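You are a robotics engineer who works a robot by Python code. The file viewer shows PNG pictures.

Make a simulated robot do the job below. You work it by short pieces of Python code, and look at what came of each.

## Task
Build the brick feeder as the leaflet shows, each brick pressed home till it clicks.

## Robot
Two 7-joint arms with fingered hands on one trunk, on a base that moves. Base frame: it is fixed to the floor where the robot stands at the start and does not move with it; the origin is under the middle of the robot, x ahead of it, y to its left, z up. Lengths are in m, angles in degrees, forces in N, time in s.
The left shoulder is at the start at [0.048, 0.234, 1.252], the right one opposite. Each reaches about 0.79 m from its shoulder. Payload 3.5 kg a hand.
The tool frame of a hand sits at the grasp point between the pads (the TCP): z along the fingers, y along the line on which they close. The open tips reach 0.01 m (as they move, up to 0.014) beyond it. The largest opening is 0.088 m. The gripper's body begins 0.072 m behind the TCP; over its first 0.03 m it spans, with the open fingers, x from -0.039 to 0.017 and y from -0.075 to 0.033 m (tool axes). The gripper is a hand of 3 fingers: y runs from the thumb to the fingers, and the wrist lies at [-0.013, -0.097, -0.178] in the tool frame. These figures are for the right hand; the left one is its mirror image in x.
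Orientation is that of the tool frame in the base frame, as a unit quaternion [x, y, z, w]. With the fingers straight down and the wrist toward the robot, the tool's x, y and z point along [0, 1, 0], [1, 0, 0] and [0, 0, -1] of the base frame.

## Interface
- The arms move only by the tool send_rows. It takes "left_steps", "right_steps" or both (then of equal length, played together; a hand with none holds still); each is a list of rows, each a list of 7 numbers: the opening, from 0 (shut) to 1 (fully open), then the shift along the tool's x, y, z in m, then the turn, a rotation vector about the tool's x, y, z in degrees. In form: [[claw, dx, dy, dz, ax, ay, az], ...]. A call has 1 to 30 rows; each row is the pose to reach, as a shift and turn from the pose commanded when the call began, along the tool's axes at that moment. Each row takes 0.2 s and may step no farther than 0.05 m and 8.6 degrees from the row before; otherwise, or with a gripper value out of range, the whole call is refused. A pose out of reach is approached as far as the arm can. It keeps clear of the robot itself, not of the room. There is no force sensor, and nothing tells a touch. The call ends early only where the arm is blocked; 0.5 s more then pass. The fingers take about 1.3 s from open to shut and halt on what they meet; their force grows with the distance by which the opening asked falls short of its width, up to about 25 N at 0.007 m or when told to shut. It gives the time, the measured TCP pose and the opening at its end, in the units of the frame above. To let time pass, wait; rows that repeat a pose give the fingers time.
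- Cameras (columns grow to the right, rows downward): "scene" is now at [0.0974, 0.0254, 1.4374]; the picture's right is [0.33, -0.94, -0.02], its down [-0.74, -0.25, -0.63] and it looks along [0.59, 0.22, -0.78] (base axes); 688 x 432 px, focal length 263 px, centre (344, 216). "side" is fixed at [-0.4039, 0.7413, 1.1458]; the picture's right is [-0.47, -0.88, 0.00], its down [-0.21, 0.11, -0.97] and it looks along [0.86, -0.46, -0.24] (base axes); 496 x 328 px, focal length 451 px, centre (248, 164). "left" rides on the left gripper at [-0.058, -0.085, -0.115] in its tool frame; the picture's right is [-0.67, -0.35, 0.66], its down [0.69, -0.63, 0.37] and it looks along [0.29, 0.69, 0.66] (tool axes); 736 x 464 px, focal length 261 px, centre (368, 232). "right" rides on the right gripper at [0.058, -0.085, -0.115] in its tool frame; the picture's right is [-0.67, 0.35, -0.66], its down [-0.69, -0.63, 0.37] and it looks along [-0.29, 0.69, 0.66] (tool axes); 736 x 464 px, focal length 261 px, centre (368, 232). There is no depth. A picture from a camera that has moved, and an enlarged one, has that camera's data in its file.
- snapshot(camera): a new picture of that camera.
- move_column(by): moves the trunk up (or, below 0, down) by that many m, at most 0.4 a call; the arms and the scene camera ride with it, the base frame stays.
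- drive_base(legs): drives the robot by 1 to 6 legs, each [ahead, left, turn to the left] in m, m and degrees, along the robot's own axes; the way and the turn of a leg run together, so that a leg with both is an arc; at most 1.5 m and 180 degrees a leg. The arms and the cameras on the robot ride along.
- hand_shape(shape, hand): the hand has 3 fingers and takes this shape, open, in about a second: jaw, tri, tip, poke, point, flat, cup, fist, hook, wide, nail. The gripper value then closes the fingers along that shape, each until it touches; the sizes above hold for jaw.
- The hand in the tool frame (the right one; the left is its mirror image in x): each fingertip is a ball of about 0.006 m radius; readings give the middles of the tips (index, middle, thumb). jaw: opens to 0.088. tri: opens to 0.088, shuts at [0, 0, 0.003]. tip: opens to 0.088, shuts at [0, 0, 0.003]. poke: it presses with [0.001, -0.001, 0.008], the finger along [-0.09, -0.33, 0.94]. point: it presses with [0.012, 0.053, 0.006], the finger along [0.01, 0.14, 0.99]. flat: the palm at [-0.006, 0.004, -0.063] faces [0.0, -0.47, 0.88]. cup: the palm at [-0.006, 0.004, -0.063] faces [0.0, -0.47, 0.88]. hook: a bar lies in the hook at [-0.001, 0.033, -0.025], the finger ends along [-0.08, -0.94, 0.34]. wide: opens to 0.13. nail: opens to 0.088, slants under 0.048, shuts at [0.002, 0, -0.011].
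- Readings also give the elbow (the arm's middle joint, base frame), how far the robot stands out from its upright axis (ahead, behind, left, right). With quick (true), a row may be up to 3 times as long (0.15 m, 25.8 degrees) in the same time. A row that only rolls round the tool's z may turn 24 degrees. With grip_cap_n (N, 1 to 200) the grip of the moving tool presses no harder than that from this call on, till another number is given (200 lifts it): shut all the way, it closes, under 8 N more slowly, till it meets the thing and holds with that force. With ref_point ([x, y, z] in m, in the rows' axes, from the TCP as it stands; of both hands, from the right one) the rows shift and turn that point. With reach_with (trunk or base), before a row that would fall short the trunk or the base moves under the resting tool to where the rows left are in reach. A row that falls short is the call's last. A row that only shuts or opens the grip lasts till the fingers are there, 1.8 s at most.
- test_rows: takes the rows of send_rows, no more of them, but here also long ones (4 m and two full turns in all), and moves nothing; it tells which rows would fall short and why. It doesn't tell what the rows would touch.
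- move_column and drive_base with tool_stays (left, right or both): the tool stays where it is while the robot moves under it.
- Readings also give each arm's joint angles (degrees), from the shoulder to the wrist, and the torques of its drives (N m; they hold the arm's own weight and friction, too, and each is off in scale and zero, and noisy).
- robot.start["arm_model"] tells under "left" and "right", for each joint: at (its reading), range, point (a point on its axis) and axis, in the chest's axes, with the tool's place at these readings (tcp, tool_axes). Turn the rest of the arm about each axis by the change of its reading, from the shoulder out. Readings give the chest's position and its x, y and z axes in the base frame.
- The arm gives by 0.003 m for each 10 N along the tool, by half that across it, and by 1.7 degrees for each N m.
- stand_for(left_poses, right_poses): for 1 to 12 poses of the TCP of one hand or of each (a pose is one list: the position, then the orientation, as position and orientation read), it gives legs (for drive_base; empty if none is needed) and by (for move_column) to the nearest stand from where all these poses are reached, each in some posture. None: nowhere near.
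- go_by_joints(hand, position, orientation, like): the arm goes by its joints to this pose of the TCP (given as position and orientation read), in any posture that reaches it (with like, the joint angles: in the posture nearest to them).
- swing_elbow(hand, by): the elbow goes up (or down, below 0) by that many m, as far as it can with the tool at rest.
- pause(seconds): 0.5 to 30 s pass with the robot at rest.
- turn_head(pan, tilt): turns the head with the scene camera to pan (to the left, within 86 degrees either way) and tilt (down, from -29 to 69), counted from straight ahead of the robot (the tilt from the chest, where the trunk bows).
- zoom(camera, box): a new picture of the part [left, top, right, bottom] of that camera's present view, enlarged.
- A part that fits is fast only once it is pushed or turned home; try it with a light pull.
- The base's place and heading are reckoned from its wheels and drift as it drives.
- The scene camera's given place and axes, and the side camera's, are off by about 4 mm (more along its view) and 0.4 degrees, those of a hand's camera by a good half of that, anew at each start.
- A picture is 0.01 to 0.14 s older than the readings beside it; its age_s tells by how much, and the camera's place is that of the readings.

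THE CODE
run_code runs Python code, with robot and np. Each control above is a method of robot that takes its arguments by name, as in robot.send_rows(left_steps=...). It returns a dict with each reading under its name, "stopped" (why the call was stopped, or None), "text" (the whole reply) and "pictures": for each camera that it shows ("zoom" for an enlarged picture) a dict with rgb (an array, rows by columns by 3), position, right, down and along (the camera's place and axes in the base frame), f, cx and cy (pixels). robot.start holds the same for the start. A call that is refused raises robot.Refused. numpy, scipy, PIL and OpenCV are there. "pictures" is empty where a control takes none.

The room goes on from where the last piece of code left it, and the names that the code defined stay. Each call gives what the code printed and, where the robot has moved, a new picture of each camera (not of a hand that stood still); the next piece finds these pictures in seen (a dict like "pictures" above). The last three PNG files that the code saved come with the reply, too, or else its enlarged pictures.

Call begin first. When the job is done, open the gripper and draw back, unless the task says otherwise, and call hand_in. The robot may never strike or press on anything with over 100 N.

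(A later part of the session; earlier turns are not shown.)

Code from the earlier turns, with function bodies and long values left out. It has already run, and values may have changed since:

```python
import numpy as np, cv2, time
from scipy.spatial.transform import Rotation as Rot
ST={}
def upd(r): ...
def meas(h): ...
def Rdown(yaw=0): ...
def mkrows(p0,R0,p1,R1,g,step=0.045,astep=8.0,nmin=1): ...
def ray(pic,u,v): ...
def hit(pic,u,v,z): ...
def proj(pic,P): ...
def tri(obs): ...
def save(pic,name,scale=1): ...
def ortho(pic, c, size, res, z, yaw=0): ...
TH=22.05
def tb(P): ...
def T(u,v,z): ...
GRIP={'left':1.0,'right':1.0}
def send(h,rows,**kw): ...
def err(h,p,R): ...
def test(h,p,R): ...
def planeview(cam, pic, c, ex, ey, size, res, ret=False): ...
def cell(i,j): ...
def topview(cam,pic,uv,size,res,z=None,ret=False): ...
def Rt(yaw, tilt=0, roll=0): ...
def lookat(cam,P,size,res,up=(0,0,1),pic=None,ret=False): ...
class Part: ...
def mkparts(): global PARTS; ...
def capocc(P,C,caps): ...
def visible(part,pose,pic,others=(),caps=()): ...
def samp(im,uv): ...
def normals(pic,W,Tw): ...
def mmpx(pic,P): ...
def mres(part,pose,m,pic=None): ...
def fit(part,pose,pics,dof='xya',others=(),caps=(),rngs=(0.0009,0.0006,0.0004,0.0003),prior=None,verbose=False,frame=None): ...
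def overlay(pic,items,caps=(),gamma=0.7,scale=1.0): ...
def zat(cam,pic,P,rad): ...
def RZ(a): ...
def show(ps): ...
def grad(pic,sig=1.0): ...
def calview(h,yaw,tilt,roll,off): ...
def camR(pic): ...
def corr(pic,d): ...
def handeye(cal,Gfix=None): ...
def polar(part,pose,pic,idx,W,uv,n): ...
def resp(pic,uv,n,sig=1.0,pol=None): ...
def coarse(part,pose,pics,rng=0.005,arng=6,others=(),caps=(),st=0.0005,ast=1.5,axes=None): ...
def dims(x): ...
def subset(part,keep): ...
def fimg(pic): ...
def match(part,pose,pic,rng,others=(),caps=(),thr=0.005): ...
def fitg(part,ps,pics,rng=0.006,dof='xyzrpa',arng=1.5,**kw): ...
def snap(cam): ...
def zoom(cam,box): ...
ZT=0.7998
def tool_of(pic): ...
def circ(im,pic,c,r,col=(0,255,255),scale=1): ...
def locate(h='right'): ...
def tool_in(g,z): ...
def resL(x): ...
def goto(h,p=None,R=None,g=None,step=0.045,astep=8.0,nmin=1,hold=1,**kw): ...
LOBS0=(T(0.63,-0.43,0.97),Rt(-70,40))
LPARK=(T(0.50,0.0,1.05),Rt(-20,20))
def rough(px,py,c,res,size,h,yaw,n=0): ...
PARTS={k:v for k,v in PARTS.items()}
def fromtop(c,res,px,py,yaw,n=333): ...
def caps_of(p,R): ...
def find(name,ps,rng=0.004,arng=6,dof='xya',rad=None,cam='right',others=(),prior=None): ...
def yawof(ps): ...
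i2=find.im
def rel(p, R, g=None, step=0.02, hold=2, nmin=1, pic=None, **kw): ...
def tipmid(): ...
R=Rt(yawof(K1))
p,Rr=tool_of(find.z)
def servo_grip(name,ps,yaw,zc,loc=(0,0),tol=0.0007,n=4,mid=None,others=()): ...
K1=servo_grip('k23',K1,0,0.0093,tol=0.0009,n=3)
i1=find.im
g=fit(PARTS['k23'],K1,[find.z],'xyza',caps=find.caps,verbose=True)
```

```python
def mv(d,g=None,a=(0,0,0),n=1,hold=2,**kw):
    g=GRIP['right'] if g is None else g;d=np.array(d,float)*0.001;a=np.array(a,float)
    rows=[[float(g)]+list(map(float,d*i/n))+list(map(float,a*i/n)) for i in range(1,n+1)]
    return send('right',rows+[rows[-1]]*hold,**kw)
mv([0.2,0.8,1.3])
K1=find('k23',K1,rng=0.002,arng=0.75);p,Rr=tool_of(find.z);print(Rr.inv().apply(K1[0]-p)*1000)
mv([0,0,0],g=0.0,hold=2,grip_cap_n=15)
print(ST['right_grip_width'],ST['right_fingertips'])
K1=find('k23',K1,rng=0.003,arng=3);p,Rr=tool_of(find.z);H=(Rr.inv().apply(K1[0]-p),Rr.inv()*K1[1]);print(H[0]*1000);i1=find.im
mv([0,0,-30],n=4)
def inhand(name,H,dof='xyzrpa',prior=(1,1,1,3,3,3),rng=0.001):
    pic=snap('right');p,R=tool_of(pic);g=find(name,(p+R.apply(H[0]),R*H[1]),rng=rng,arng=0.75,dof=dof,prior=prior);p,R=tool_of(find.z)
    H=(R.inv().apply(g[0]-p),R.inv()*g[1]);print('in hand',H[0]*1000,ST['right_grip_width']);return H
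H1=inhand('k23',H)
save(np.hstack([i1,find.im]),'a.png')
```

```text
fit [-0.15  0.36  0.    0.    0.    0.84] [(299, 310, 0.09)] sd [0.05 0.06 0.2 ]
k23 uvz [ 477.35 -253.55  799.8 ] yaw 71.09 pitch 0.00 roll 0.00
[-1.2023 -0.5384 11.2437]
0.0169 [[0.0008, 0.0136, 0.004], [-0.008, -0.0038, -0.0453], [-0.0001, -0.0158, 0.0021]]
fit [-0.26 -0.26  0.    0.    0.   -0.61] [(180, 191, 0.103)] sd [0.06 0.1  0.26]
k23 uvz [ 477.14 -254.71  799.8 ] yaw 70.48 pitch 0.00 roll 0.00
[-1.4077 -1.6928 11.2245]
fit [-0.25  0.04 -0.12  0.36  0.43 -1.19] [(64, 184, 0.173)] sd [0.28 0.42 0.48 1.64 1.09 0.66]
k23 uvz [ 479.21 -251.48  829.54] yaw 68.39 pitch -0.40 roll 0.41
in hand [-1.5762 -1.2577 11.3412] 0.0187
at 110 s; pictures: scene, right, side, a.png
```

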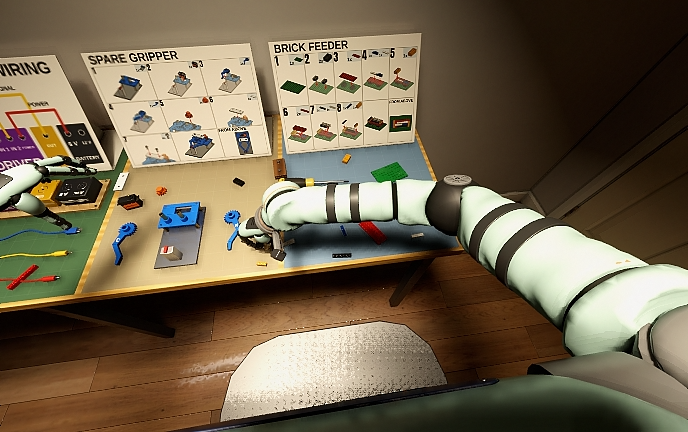

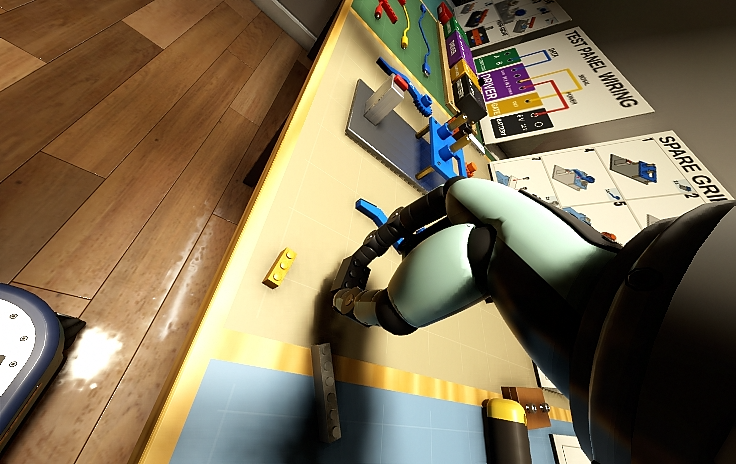

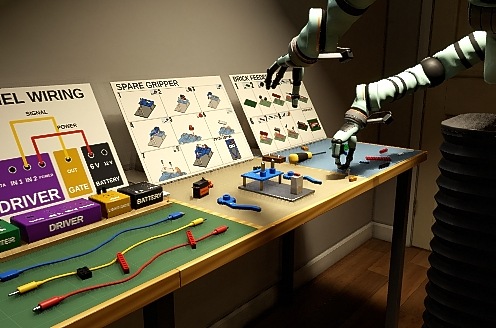

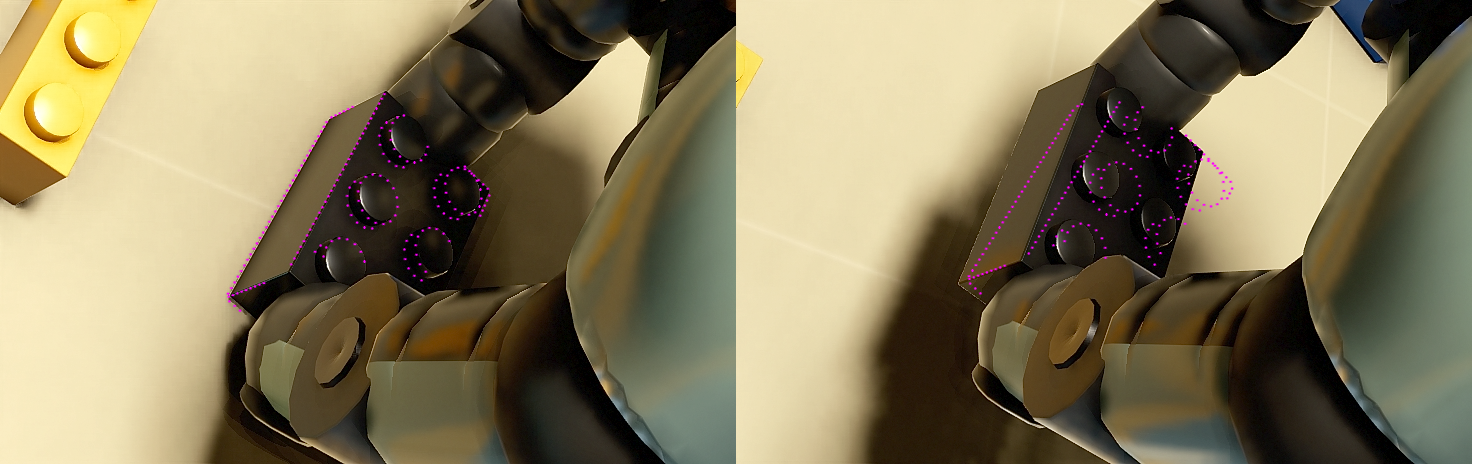

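```python
print(ST['right_fingertips'])
goto('right',T(0.50,-0.30,0.90),Rt(60),step=0.03)
goto('right',T(0.66,-0.60,0.88),Rt(19.7),step=0.03)
LOBS=(T(0.66,-0.45,0.92),Rt(-70,40))
goto('left',*LOBS0);goto('left',*LOBS,hold=3)
print(ST['right_grip_width'],ST['right_fingertips'],ST['left_joint angles'])
p,R=meas('right')
a=lookat('left',p+[0,0,0.0],(0.06,0.05),0.00008);b=lookat('right',p+[0,0,-0.003],(0.05,0.05),0.00008)
gam=lambda a,g=0.65:(255*(a/255.)**g).astype(np.uint8)
save(gam(np.hstack([a,b])),'a.png')
```

```text
[[0.0036, 0.0142, 0.0035], [-0.0076, -0.0025, -0.0491], [0.0007, -0.0169, 0.0018]]
0.0002 [[0.0024, -0.0024, 0.0019], [-0.0073, -0.0032, -0.0404], [-0.005, -0.0002, 0.0006]] [48.8, 13.7, -34.8, 52.3, 125.6, -47.2, -71.0]
at 120 s; pictures: scene, right, left, side, a.png
```

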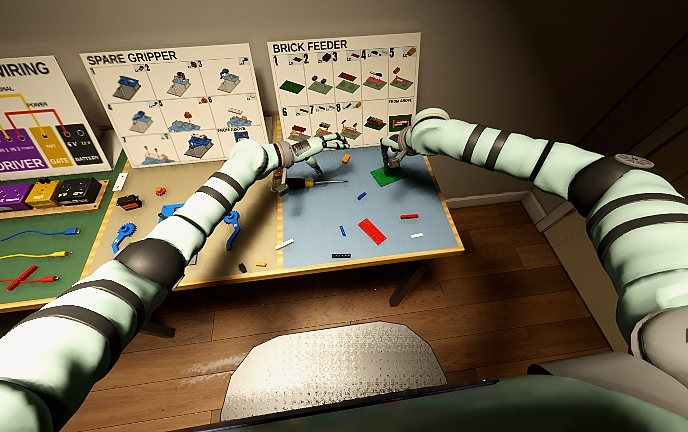

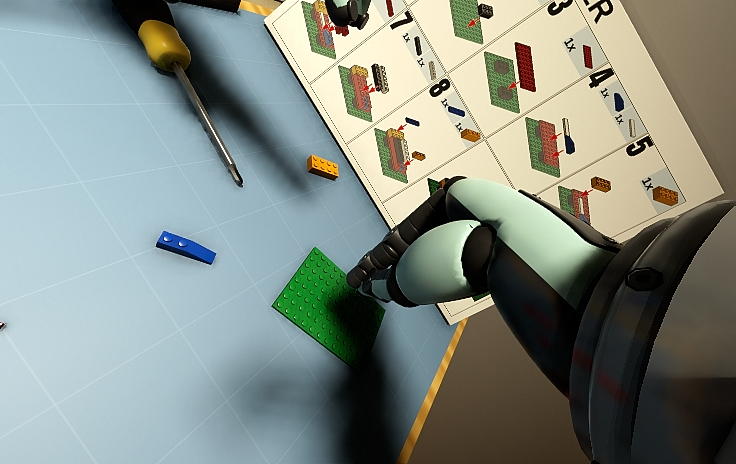

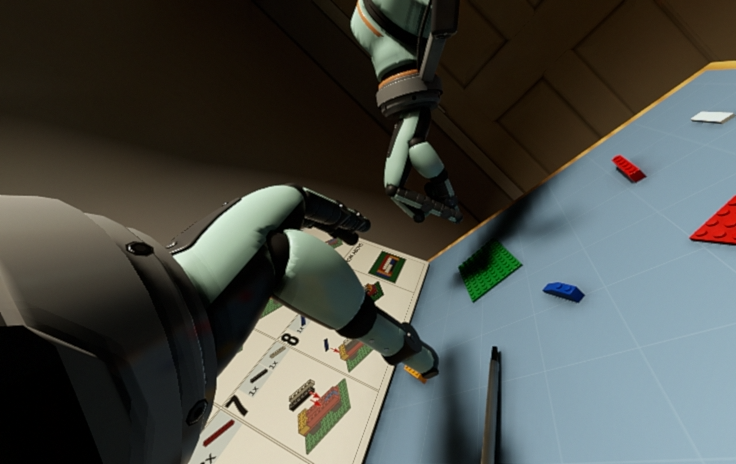

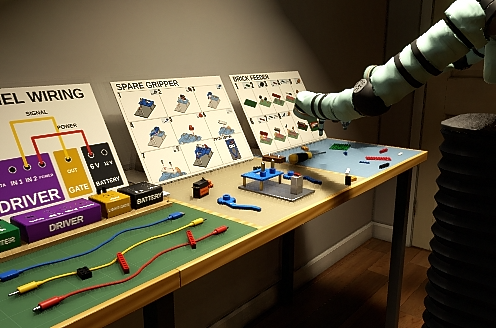

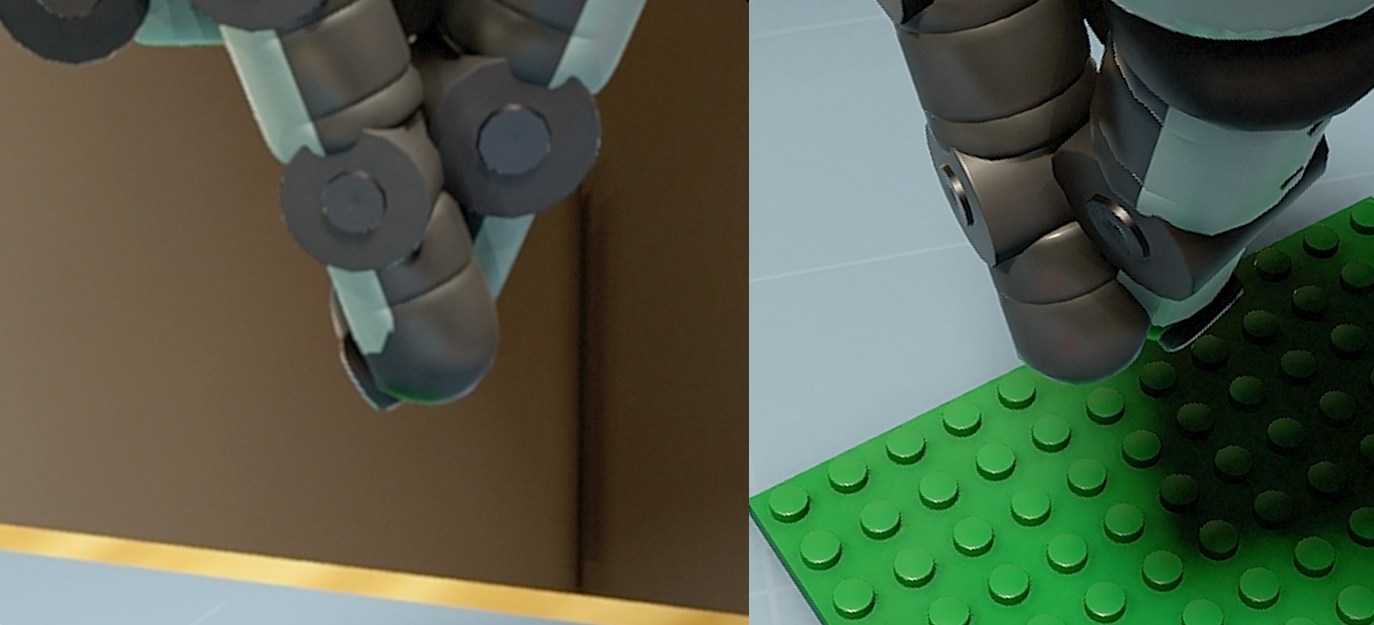

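```python
goto('left',*LOBS0);goto('left',*LPARK)
upd(robot.hand_shape(shape='jaw',hand='right'));GRIP['right']=1
goto('right',T(0.62,-0.56,0.94),Rt(19.7))
sc=snap('scene');print(tb(hit(sc,242,269,0.81)))
goto('right',T(0.47,-0.27,0.92),Rt(19.7),hold=3)
rc=snap('right')
a=topview('right',rc,(0.45,-0.23),(0.12,0.12),0.00018,z=ZT+0.005)
b=lookat('side',T(0.43,-0.22,0.81),(0.12,0.12),0.00018)
save(np.hstack([a,b]),'a.png')
```

```text
[ 0.431  -0.2035  0.81  ]
at 131 s; pictures: scene, right, left, side, a.png
```

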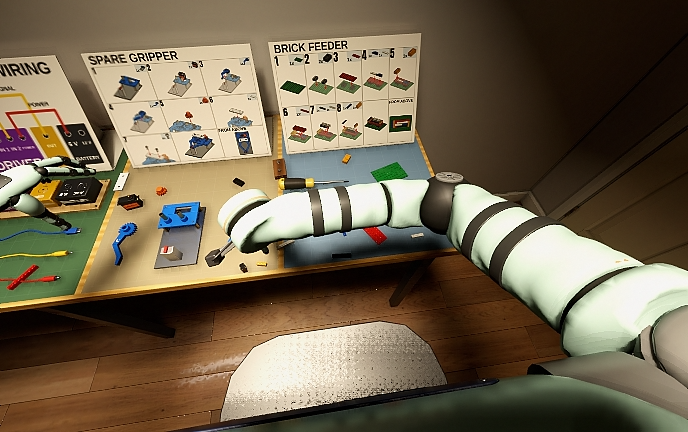

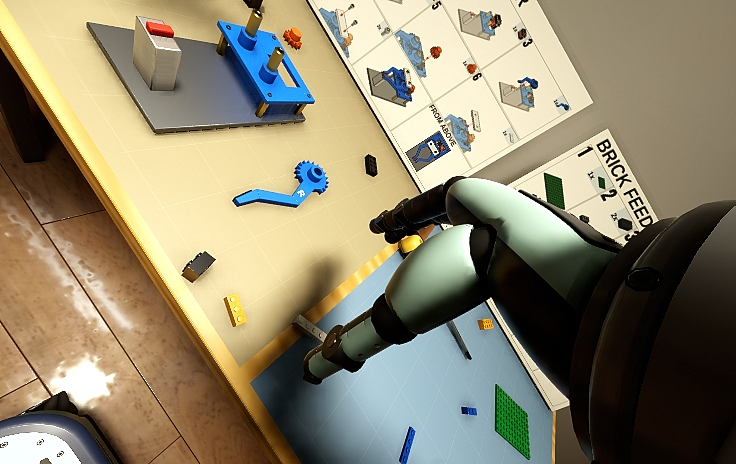

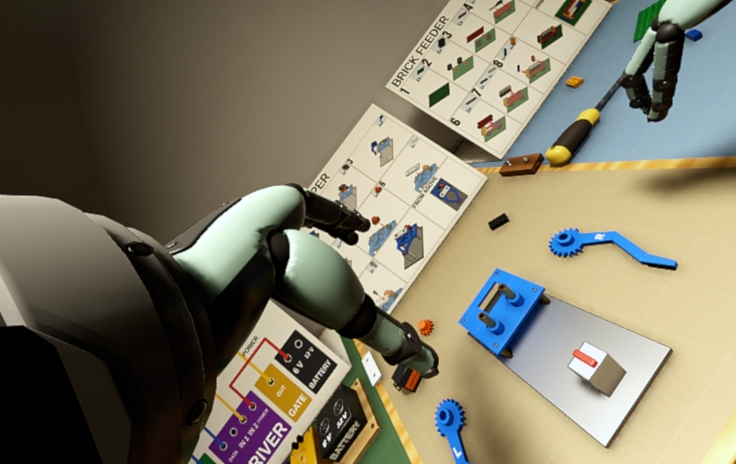

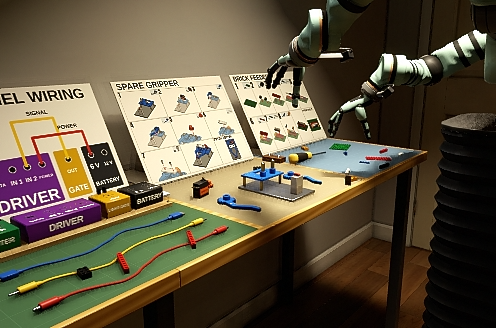

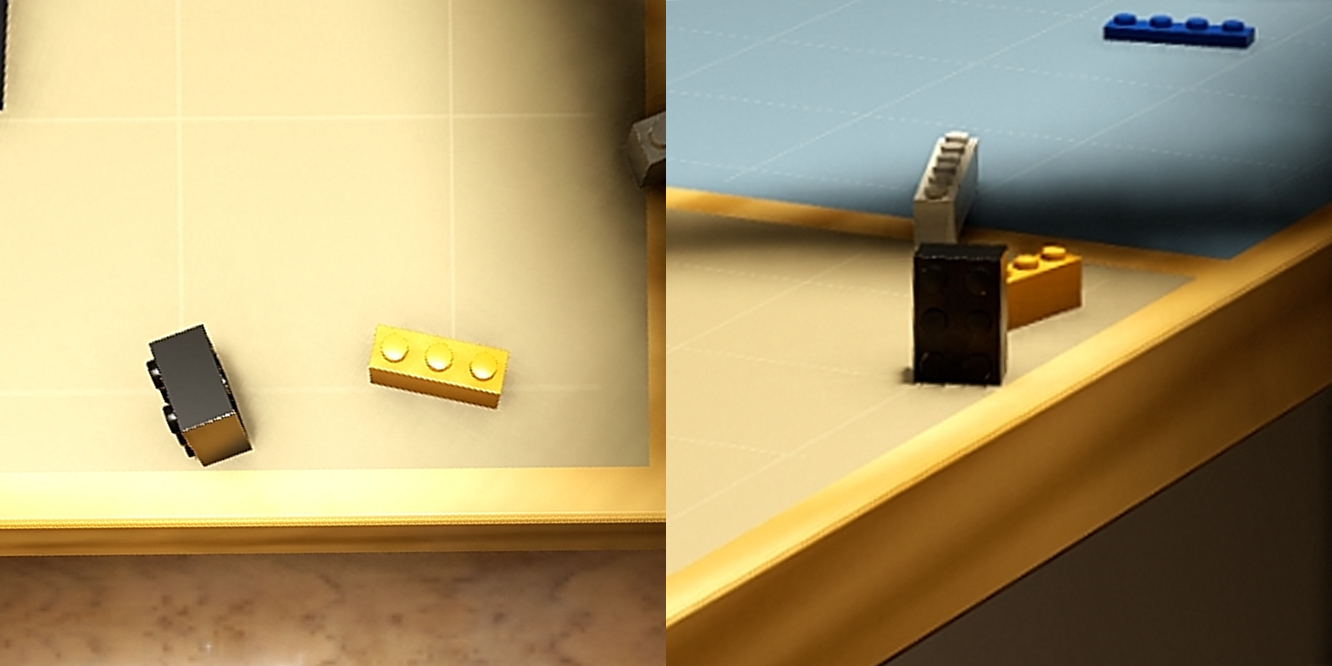

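```python
def repl(P,z,pic): 
    o=pic['position'];d=P-o;return o+d*(z-o[2])/d[2]
c=repl(T(0.45-(378-333)*0.00018,-0.23-(192-333)*0.00018,ZT+0.005),ZT+0.0238,rc)
Rs=RZ(109.6)*Rot.from_euler('y',90,degrees=True)   # local z -> yaw 109.6, local x -> down
K1=(c-[0,0,0.0119]-Rs.apply([0,0,0.0048]),Rs)
K1=find('k23',K1,rng=0.003,arng=3);i1=find.im
cen=K1[0]+K1[1].apply([0,0,0.0048]);wy=K1[1].apply([0,1,0]);yw=np.degrees(np.arctan2(wy[1],wy[0]))-TH;print(tb(cen),yw)
yw=(yw+90)%180-90;print(yw)
for ro in(-35,0,35): print(ro,Rt(yw,0,ro).apply([0,0,1]),test('right',cen+[0,0,0.01],Rt(yw,0,ro))[:100])
save(i1,'a.png')
```

```text
fit [-0.22  0.21  0.    0.    0.   -0.99] [(170, 178, 0.087)] sd [0.05 0.07 0.47]
code38:7: UserWarning: Gimbal lock detected. Setting third angle to zero since it is not possible to uniquely determine all angles.
  K1=find('k23',K1,rng=0.003,arng=3);i1=find.im
k23 uvz [ 437.83 -212.45  811.7 ] yaw 110.11 pitch 90.00 roll 0.00
[ 0.4362 -0.2079  0.8117] -159.88992137725566
20.11007862274434
-35 [ 0.385  -0.4252 -0.8192] right hand would fall short: row 4, 5 (row 4: the arm would meet the robot's body; short by 0.018 m 
0 [ 0.  0. -1.] every row is in reach
right fingertips at the last pose, as now bent (base frame): [[0.513, 0.006, 0
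35 [-0.385   0.4252 -0.8192] every row is in reach
right fingertips at the last pose, as now bent (base frame): [[0.512, 0.007, 0
at 131 s; pictures: scene, side, a.png
```

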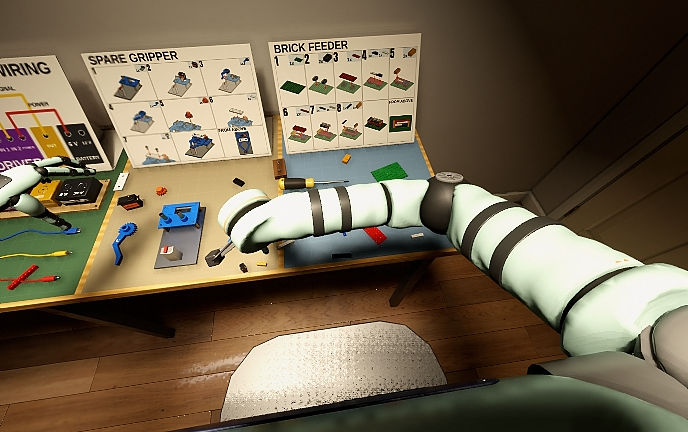

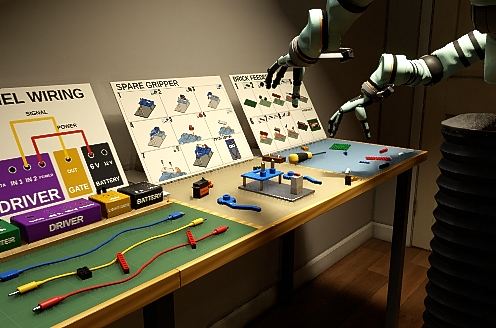

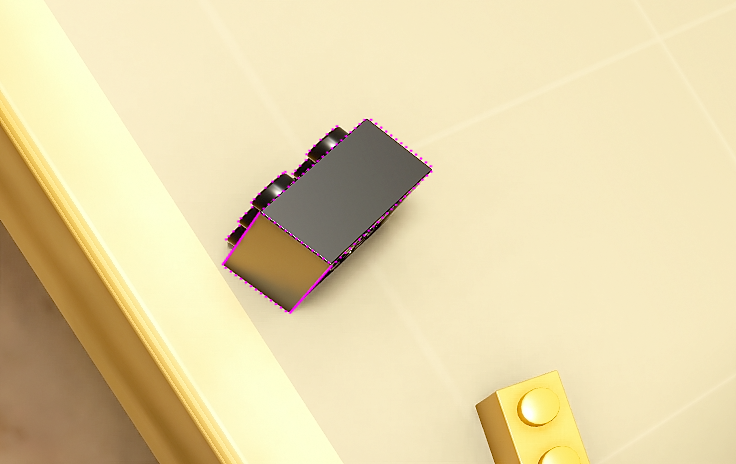

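```python
import warnings;warnings.filterwarnings('ignore')
upd(robot.hand_shape(shape='tri',hand='right'));GRIP['right']=1
for g in(0.3,0.12):
    mv([0,0,0],g=g,hold=0);print('tri',ST['right_grip_width'],ST['right_fingertips'])
upd(robot.hand_shape(shape='tip',hand='right'));GRIP['right']=1
for g in(0.2,0.3):
    mv([0,0,0],g=g,hold=0);print('tip',ST['right_grip_width'],ST['right_fingertips'])
R=Rt(yw,0,-10)
goto('right',cen+[0,0,0.07],R);goto('right',cen+[0,0,0.035],R,hold=3)
def servo2(name,ps,R,loc,tol=0.0008,n=3,mid=None,others=(),dof='xya',prior=None):
    for i in range(n+1):
        ps=find(name,ps,rng=0.003 if i==0 else 0.002,arng=0.75,others=others,dof=dof,prior=prior)
        tm=tipmid() if mid is None else np.array(mid);Rr=R(ps) if callable(R) else R
        p=ps[0]+ps[1].apply(loc)-Rr.apply(tm)
        p0,R0=tool_of(find.z);e=R0.inv().apply(p-p0);print('to go',np.round(e*1000,2),np.round((R0.inv()*Rr).as_rotvec(degrees=True),2))
        if np.linalg.norm(e)<tol or i==n: break
        rel(p,Rr,step=0.006,pic=find.z)
    return ps
K1=servo2('k23',K1,R,[-0.028,0,0.0048],n=1)
i1=find.im
save(i1,'a.png')
```

```text
tri 0.0269 [[0.0061, 0.0182, 0.0027], [-0.0076, 0.019, 0.0031], [0.0002, -0.0194, 0.0028]]
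tri 0.0111 [[0.0072, 0.008, 0.0023], [-0.008, 0.0081, 0.0024], [0.0001, -0.0081, 0.0011]]
tip 0.0179 [[-0.0003, 0.0133, 0.0029], [-0.0073, -0.0031, -0.0392], [0.0001, -0.0155, 0.0018]]
tip 0.0271 [[0.0, 0.0191, 0.0037], [-0.0074, -0.0034, -0.0396], [-0.0003, -0.0205, 0.0023]]
fit [-0.54 -0.03  0.    0.    0.   -0.63] [(230, 325, 0.088)] sd [0.08 0.06 0.55]
k23 uvz [ 436.41 -212.12  811.7 ] yaw 109.48 pitch 90.00 roll 0.00
to go [ 2.65 -1.07  4.7 ] [ 0.4   0.3  -0.15]
fit [-0.51 -0.34  0.    0.    0.   -0.73] [(208, 312, 0.068)] sd [0.08 0.05 0.59]
k23 uvz [ 436.58 -212.45  811.7 ] yaw 109.50 pitch 90.00 roll 0.00
to go [-0.65  0.87  0.84] [-0.03 -0.33 -0.1 ]
at 142 s; pictures: scene, right, side, a.png
```

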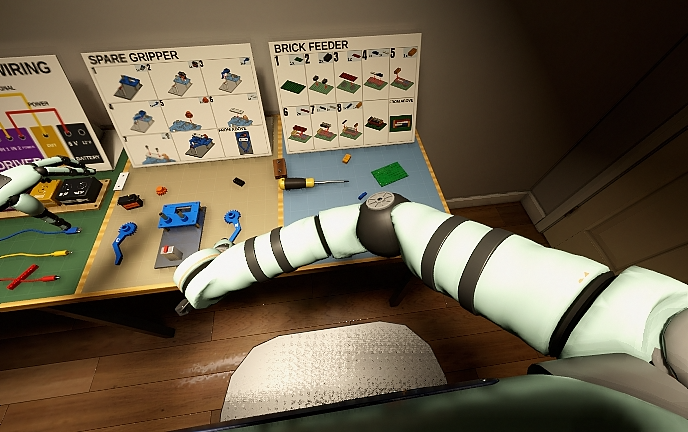

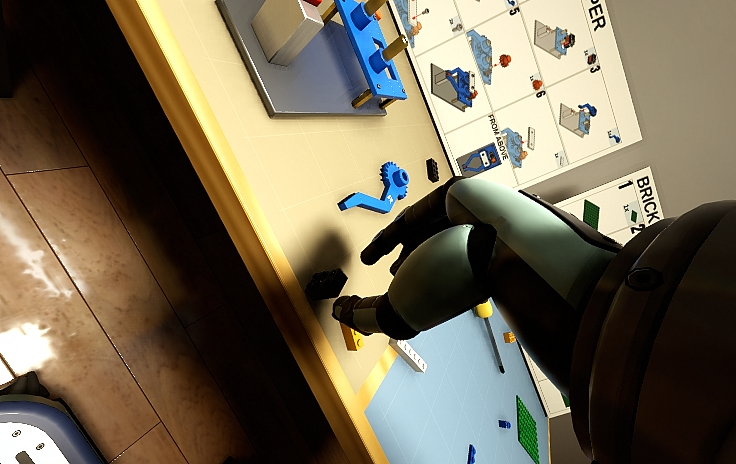

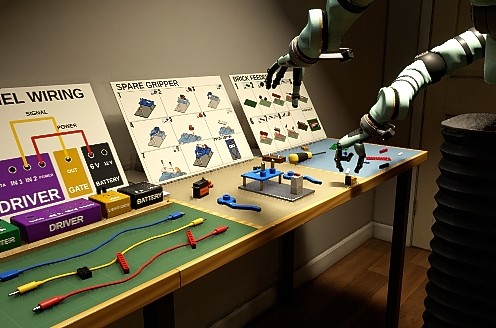

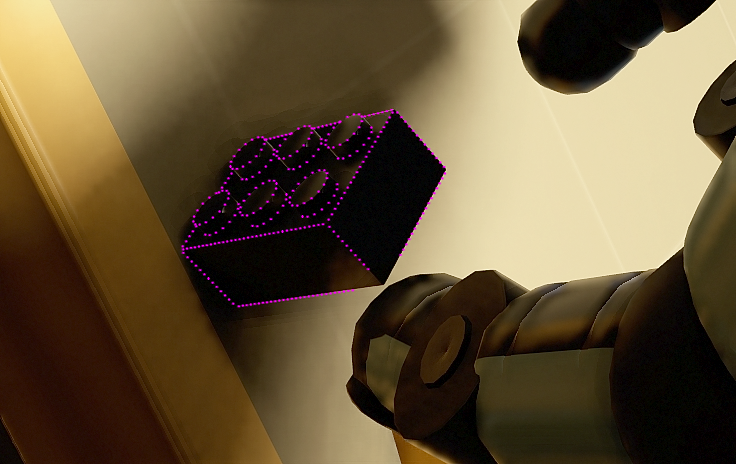

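```python
K1=servo2('k23',K1,R,[-0.002,0,0.0048],n=3)
i1=find.im
p,Rr=tool_of(find.z);print(Rr.inv().apply(K1[0]+K1[1].apply([0,0,0.0048])-p)*1000)
save(i1,'a.png')
```

```text
fit [0.22 0.19 0.   0.   0.   0.79] [(218, 312, 0.072)] sd [0.08 0.05 0.53]
k23 uvz [ 436.6  -212.47  811.7 ] yaw 109.54 pitch 90.00 roll 0.00
to go [ 3.7   0.88 26.47] [-0.03 -0.33 -0.1 ]
fit [0.14 0.03 0.   0.   0.   0.37] [(234, 297, 0.038)] sd [0.08 0.06 0.61]
k23 uvz [ 438.16 -212.96  811.7 ] yaw 109.91 pitch 90.00 roll 0.00
to go [0.36 0.71 1.27] [-0.19  0.24  0.38]
fit [0.04 0.2  0.   0.   0.   0.37] [(215, 284, 0.052)] sd [0.08 0.06 0.53]
k23 uvz [ 436.58 -213.51  811.7 ] yaw 109.52 pitch 90.00 roll 0.00
to go [ 0.58 -1.69 -1.98] [ 0.35  0.09 -0.23]
fit [-0.36 -0.36  0.    0.    0.   -0.63] [(213, 287, 0.047)] sd [0.08 0.06 0.59]
k23 uvz [ 436.24 -213.65  811.7 ] yaw 109.64 pitch 90.00 roll 0.00
to go [-0.12 -0.3   0.79] [-0.2  -0.19 -0.1 ]
[ 0.0624 -0.9799  5.761 ]
at 145 s; pictures: scene, right, side, a.png
```

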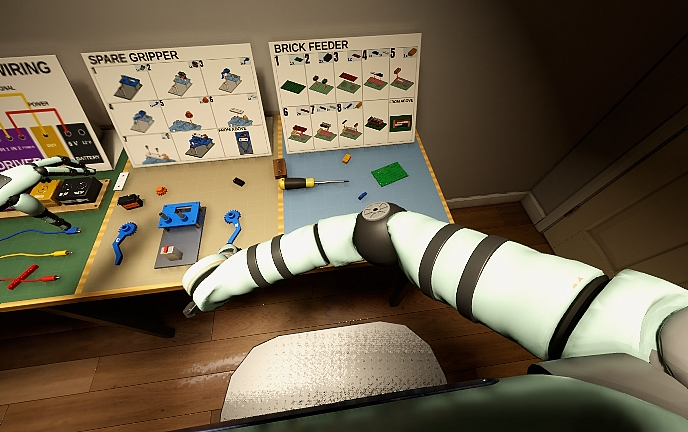

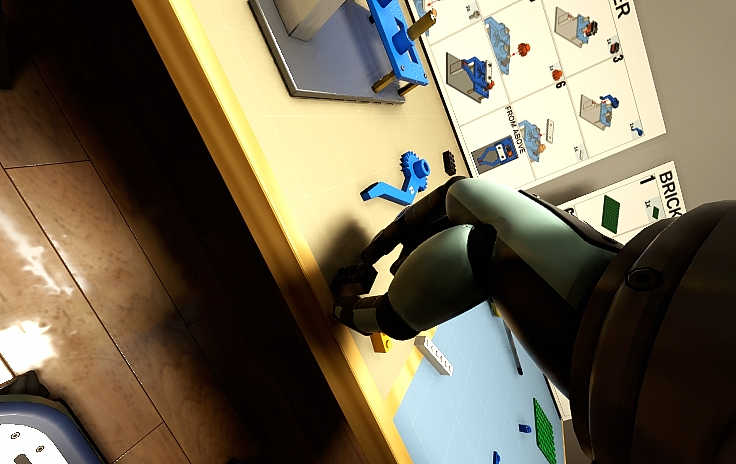

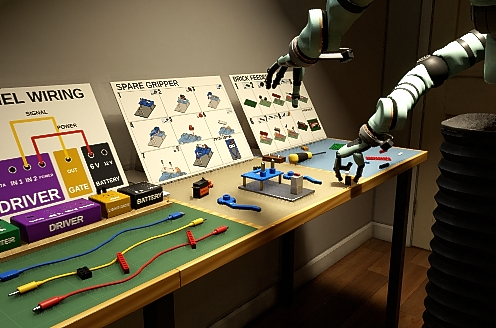

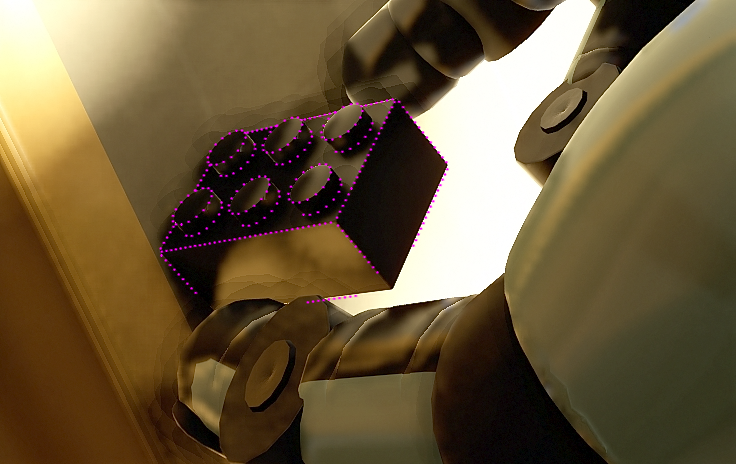

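```python
r=mv([0,0,0],g=0.0,hold=0,grip_cap_n=3)
print(ST['clock'],ST['right_grip_width'],ST['right_fingertips'])
for i in range(3):
    upd(robot.pause(seconds=0.7));print(ST['clock'],ST['right_grip_width'],ST['right_fingertips'])
K1=find('k23',K1,rng=0.002,arng=1.5,dof='xyzrpa',prior=(2,2,1,4,4,4));i1=find.im
p,Rr=tool_of(find.z);H=(Rr.inv().apply(K1[0]-p),Rr.inv()*K1[1]);print(Rr.inv().apply(K1[0]+K1[1].apply([0,0,0.0048])-p)*1000)
b=lookat('side',cen,(0.05,0.05),0.05/464)
save(np.hstack([i1,gam(b)]),'a.png')
```

```text
146.0 0.0104 [[0.0004, 0.0119, 0.004], [-0.0077, -0.0028, -0.0422], [0.0, -0.0135, 0.0023]]
146.7 0.0104 [[0.0004, 0.0119, 0.004], [-0.0076, -0.003, -0.0446], [0.0001, -0.0133, 0.0017]]
147.4 0.0104 [[0.0004, 0.0119, 0.004], [-0.0076, -0.003, -0.0446], [0.0001, -0.0133, 0.0017]]
148.1 0.0104 [[0.0004, 0.0119, 0.004], [-0.0076, -0.003, -0.0446], [0.0001, -0.0133, 0.0017]]
fit [ 0.57 -0.09 -0.24 -0.59  0.7   0.11] [(184, 237, 0.039)] sd [0.39 0.08 0.36 0.35 0.42 0.62]
k23 uvz [ 437.12 -213.24  811.46] yaw -162.02 pitch 89.09 roll 88.23
[ 0.1622 -0.0931  6.2091]
at 148 s; pictures: scene, right, side, a.png
```

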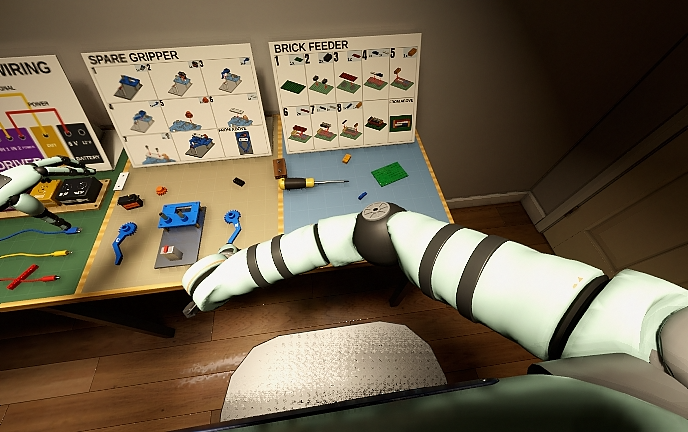

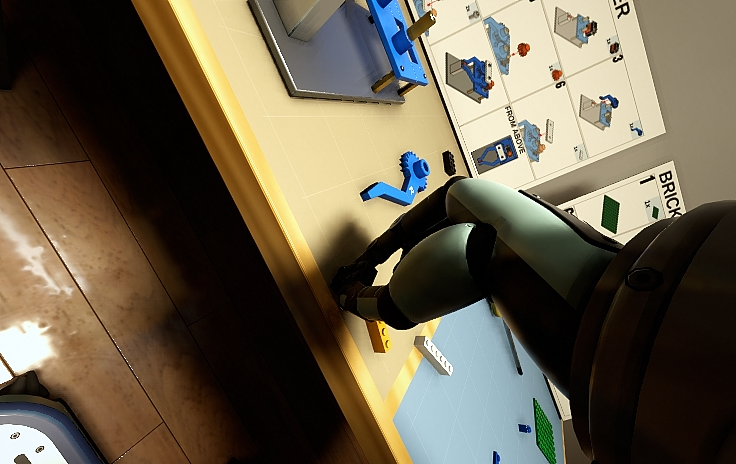

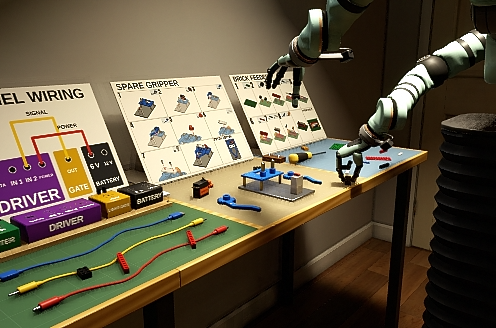

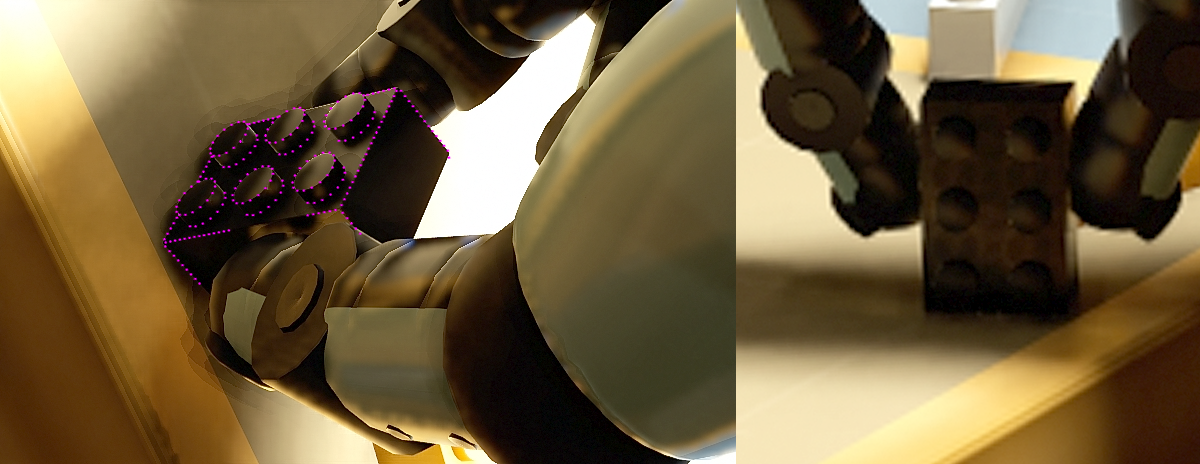

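```python
def wmove(d,R=None,step=0.01,hold=2,g=None,**kw):
    # world shift (bench axes, mm) from the commanded pose
    p0,R0=tool_of(snap('right'));D=T(*(np.array(d,float)*0.001))
    rows=mkrows(p0,R0,p0+D,R0 if R is None else R,GRIP['right'] if g is None else g,step,4.0);return send('right',rows+[rows[-1]]*hold,**kw)
def tips(): print(ST['clock'],ST['right_grip_width'],ST['right_fingertips'])
wmove([0,0,4],step=0.002);wmove([60,-10,0]);tips()
H=inhand('k23',H);i1=find.im;print((H[0]+H[1].apply([0,0,0.0048]))*1000)
upd(robot.pause(seconds=3));tips()
H=inhand('k23',H);print((H[0]+H[1].apply([0,0,0.0048]))*1000)
save(np.hstack([i1,find.im]),'a.png')
```

```text
151.1 0.0103 [[0.0004, 0.0119, 0.004], [-0.0076, -0.003, -0.0446], [0.0001, -0.0133, 0.0017]]
fit [ 0.34  0.25 -0.14 -0.86  0.46  1.33] [(187, 238, 0.052)] sd [0.33 0.08 0.31 0.41 0.46 0.65]
k23 uvz [ 497.63 -222.61  813.88] yaw -149.20 pitch 88.07 roll 100.50
in hand [-4.6088 -0.1155  7.1835] 0.0103
[ 0.1251 -0.1466  6.3908]
154.1 0.0103 [[0.0004, 0.0119, 0.004], [-0.0076, -0.003, -0.0446], [0.0001, -0.0133, 0.0017]]
fit [-0.1  -0.35 -0.27 -0.07  0.24 -0.4 ] [(182, 236, 0.04)] sd [0.32 0.07 0.31 0.36 0.41 0.57]
k23 uvz [ 497.8  -222.57  813.54] yaw -152.73 pitch 87.90 roll 96.61
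in hand [-4.7249  0.1388  7.4796] 0.0103
[0.0074 0.0781 6.6781]
at 154 s; pictures: scene, right, side, a.png
```

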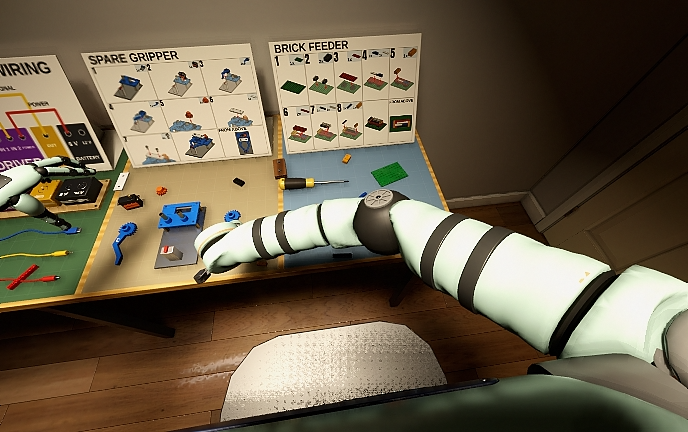

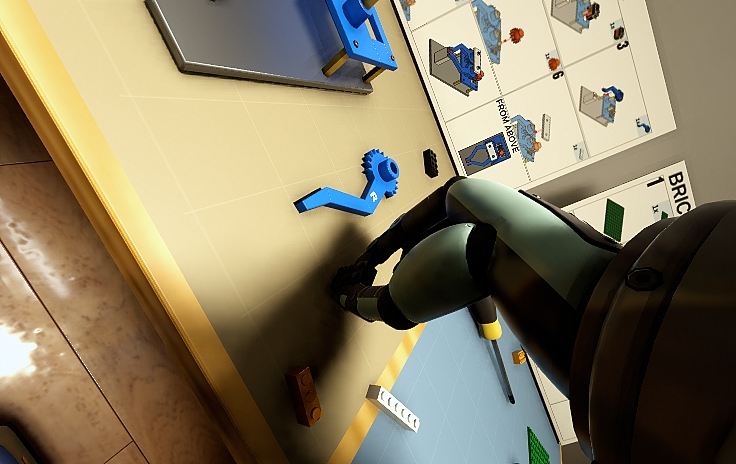

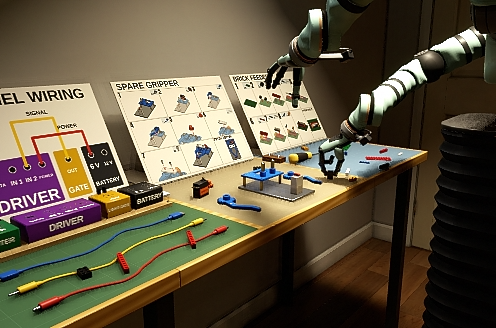

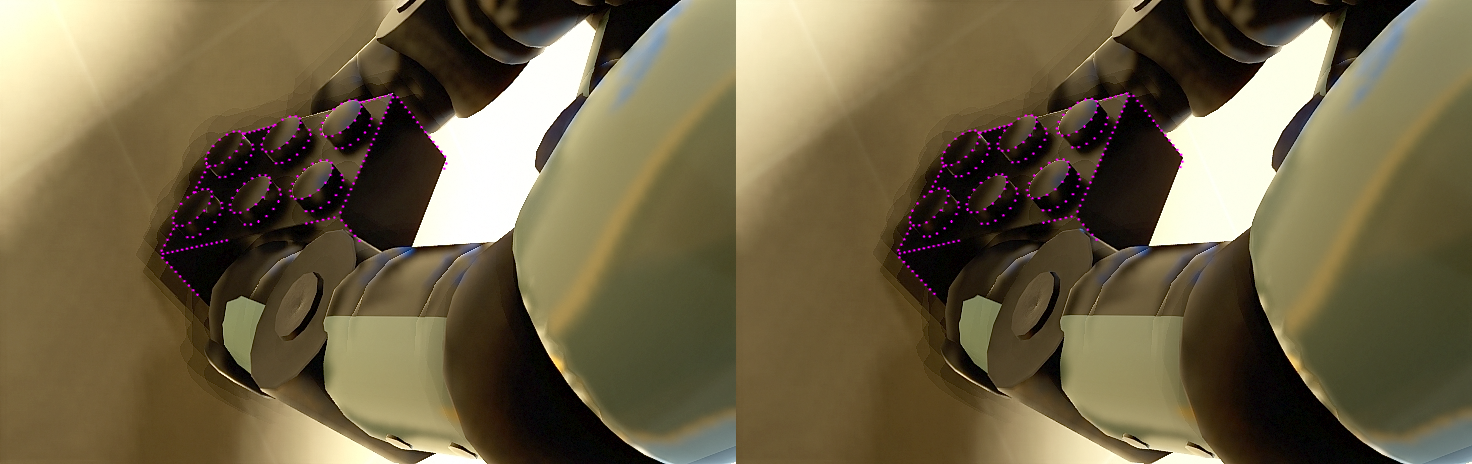

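```python
wmove([0,0,35],step=0.01)
p=T(0.57,-0.40,0.85)
print(test('right',p,Rt(55,0,50))[:200])
goto('right',p,Rt(55,0,10),step=0.02,astep=5);tips()
goto('right',p,Rt(55,0,50),step=0.02,astep=5,hold=2);tips();print(ST['right_joint angles'],tb(ST['right_elbow']))
H=inhand('k23',H);p0,R0=tool_of(find.z);ps=(p0+R0.apply(H[0]),R0*H[1])
print('stud dir',ps[1].apply([0,0,1]),'lowest',(ps[1].apply(PARTS['k23'].P)+ps[0])[:,2].min())
save(find.im,'a.png')
```

```text
every row is in reach
right fingertips at the last pose, as now bent (base frame): [[0.678, -0.145, 0.849], [0.715, -0.167, 0.874], [0.673, -0.168, 0.849]]
158.0 0.012 [[-0.0001, 0.0108, 0.0022], [-0.0071, -0.0035, -0.0449], [0.0012, -0.0125, 0.003]]
161.1 0.0115 [[-0.0001, 0.0108, 0.0022], [-0.0071, -0.0035, -0.0449], [0.0, -0.0134, 0.0031]]
[59.7, 13.7, -58.2, 26.9, 150.1, -80.3, -19.0] [ 0.3821 -0.6404  1.0817]
fit [ 0.11  0.2  -0.15  0.05  0.35 -1.7 ] [(217, 224, 0.043)] sd [0.13 0.31 0.36 0.39 0.27 0.4 ]
k23 uvz [ 568.6  -401.02  842.44] yaw 144.62 pitch 30.12 roll 0.49
in hand [-4.7374 -0.0023  7.7018] 0.0115
stud dir [-0.4863  0.1241  0.8649] lowest 0.8364136914191443
at 161 s; pictures: scene, right, side, a.png
```

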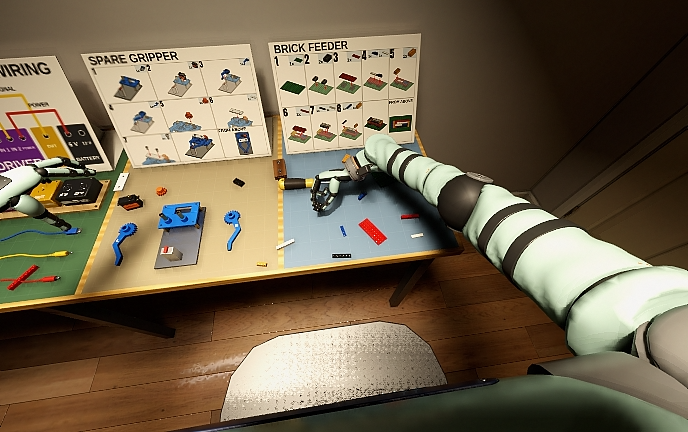

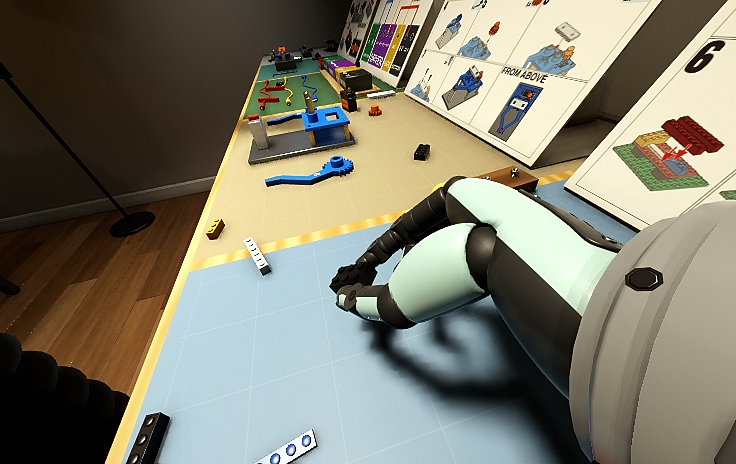

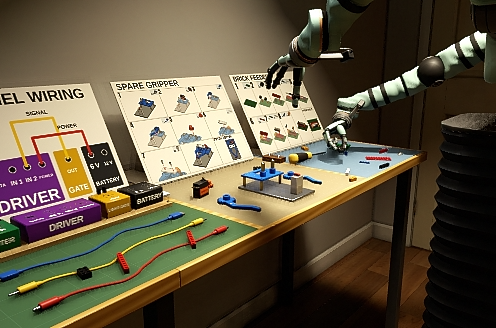

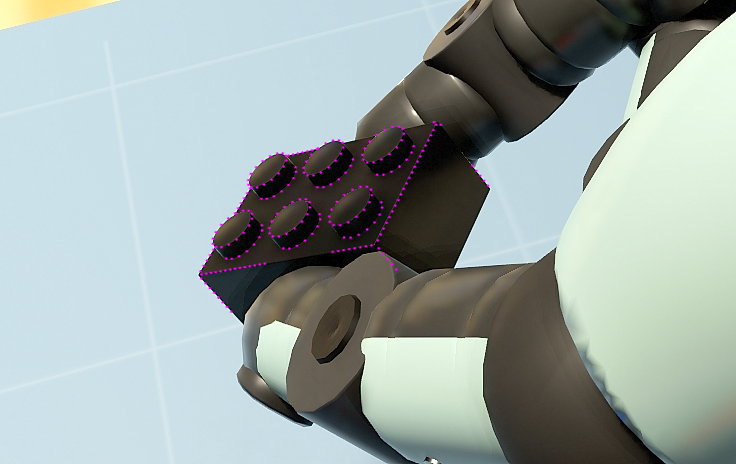

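```python
wmove([0,0,-30],step=0.008);wmove([0,0,-8],step=0.002);tips()
mv([0,0,0],g=0.28,hold=2);tips()
wmove([0,0,40],step=0.008)
goto('right',T(0.57,-0.41,0.86),Rt(-20),g=0.39,hold=3);print(ST['right_joint angles'])
rc=snap('right')
a=topview('right',rc,(0.57,-0.40),(0.08,0.08),0.00012,z=ZT+0.0096)
save(a,'a.png')
```

```text
162.9 0.0127 [[0.0004, 0.0112, 0.0028], [-0.0071, -0.0035, -0.0449], [-0.0002, -0.0128, 0.0023]]
164.6 0.0261 [[-0.0002, 0.0179, 0.0036], [-0.0068, -0.0032, -0.04], [-0.0004, -0.0185, 0.0023]]
[65.7, 19.5, -79.9, 85.2, 61.4, -105.0, 137.9]
at 169 s; pictures: scene, right, side, a.png
```

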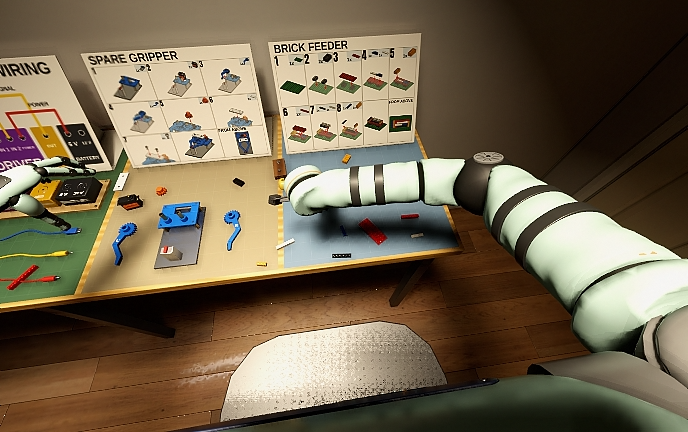

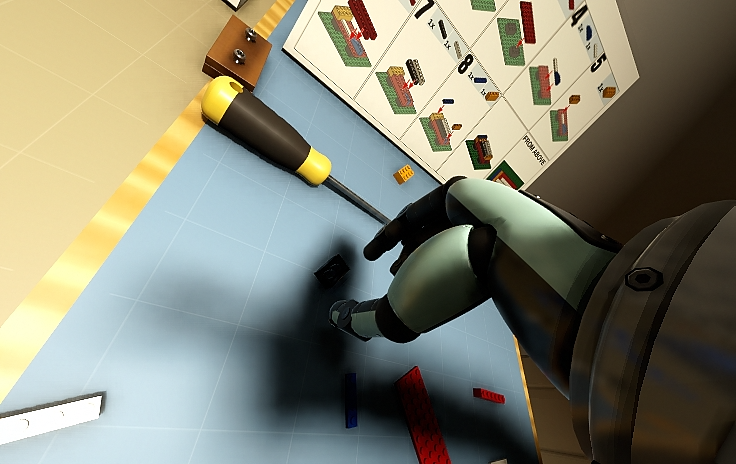

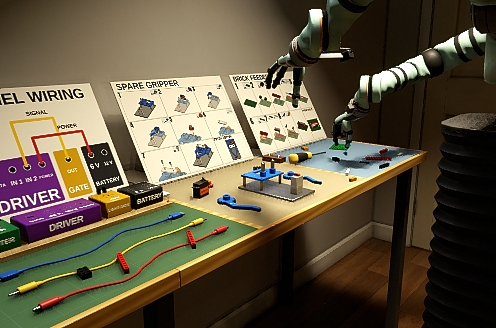

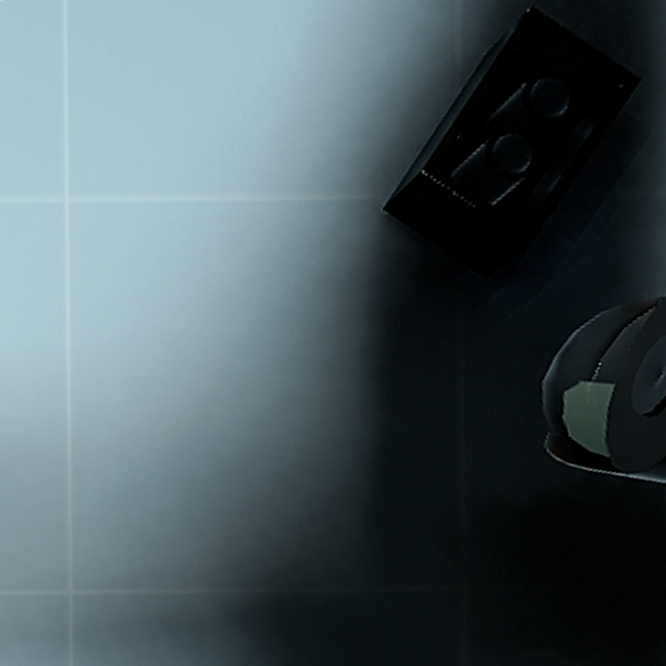

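```python
c=T(0.57-(125-333)*0.00012,-0.40-(532-333)*0.00012,ZT+0.0096)
c=repl(c,ZT+0.0113,rc)
K1=(c,RZ(-34)*Rot.from_euler('x',180,degrees=True))
goto('right',c+[0,0,0.06],Rt(56,0,0),g=0.3,hold=3)
# body only (studs hidden underneath)
PARTS['k23b']=Part(3,2,.0096,'tile')
KB=(c-[0,0,0.0096],RZ(-34))
KB=find('k23b',KB,rng=0.004,arng=6);i1=find.im
yw=yawof(KB)+90
for ro in(-45,-40,-35): print(ro,test('right',c,Rt(yw,0,ro))[:150])
save(i1,'a.png')
```

```text
fit [0.07 0.72 0.   0.   0.   1.56] [(173, 207, 0.049)] sd [0.05 0.04 0.26]
k23b uvz [ 595.67 -423.29  801.5 ] yaw -33.94 pitch 0.00 roll 0.00
-45 every row is in reach
right fingertips at the last pose, as now bent (base frame): [[0.715, -0.152, 0.809], [0.686, -0.168, 0.844], [0.707, -0.19, 0.8
-40 every row is in reach
right fingertips at the last pose, as now bent (base frame): [[0.715, -0.152, 0.809], [0.689, -0.169, 0.846], [0.706, -0.19, 0.8
-35 every row is in reach
right fingertips at the last pose, as now bent (base frame): [[0.715, -0.152, 0.808], [0.692, -0.169, 0.848], [0.706, -0.19, 0.8
at 172 s; pictures: scene, right, side, a.png
```

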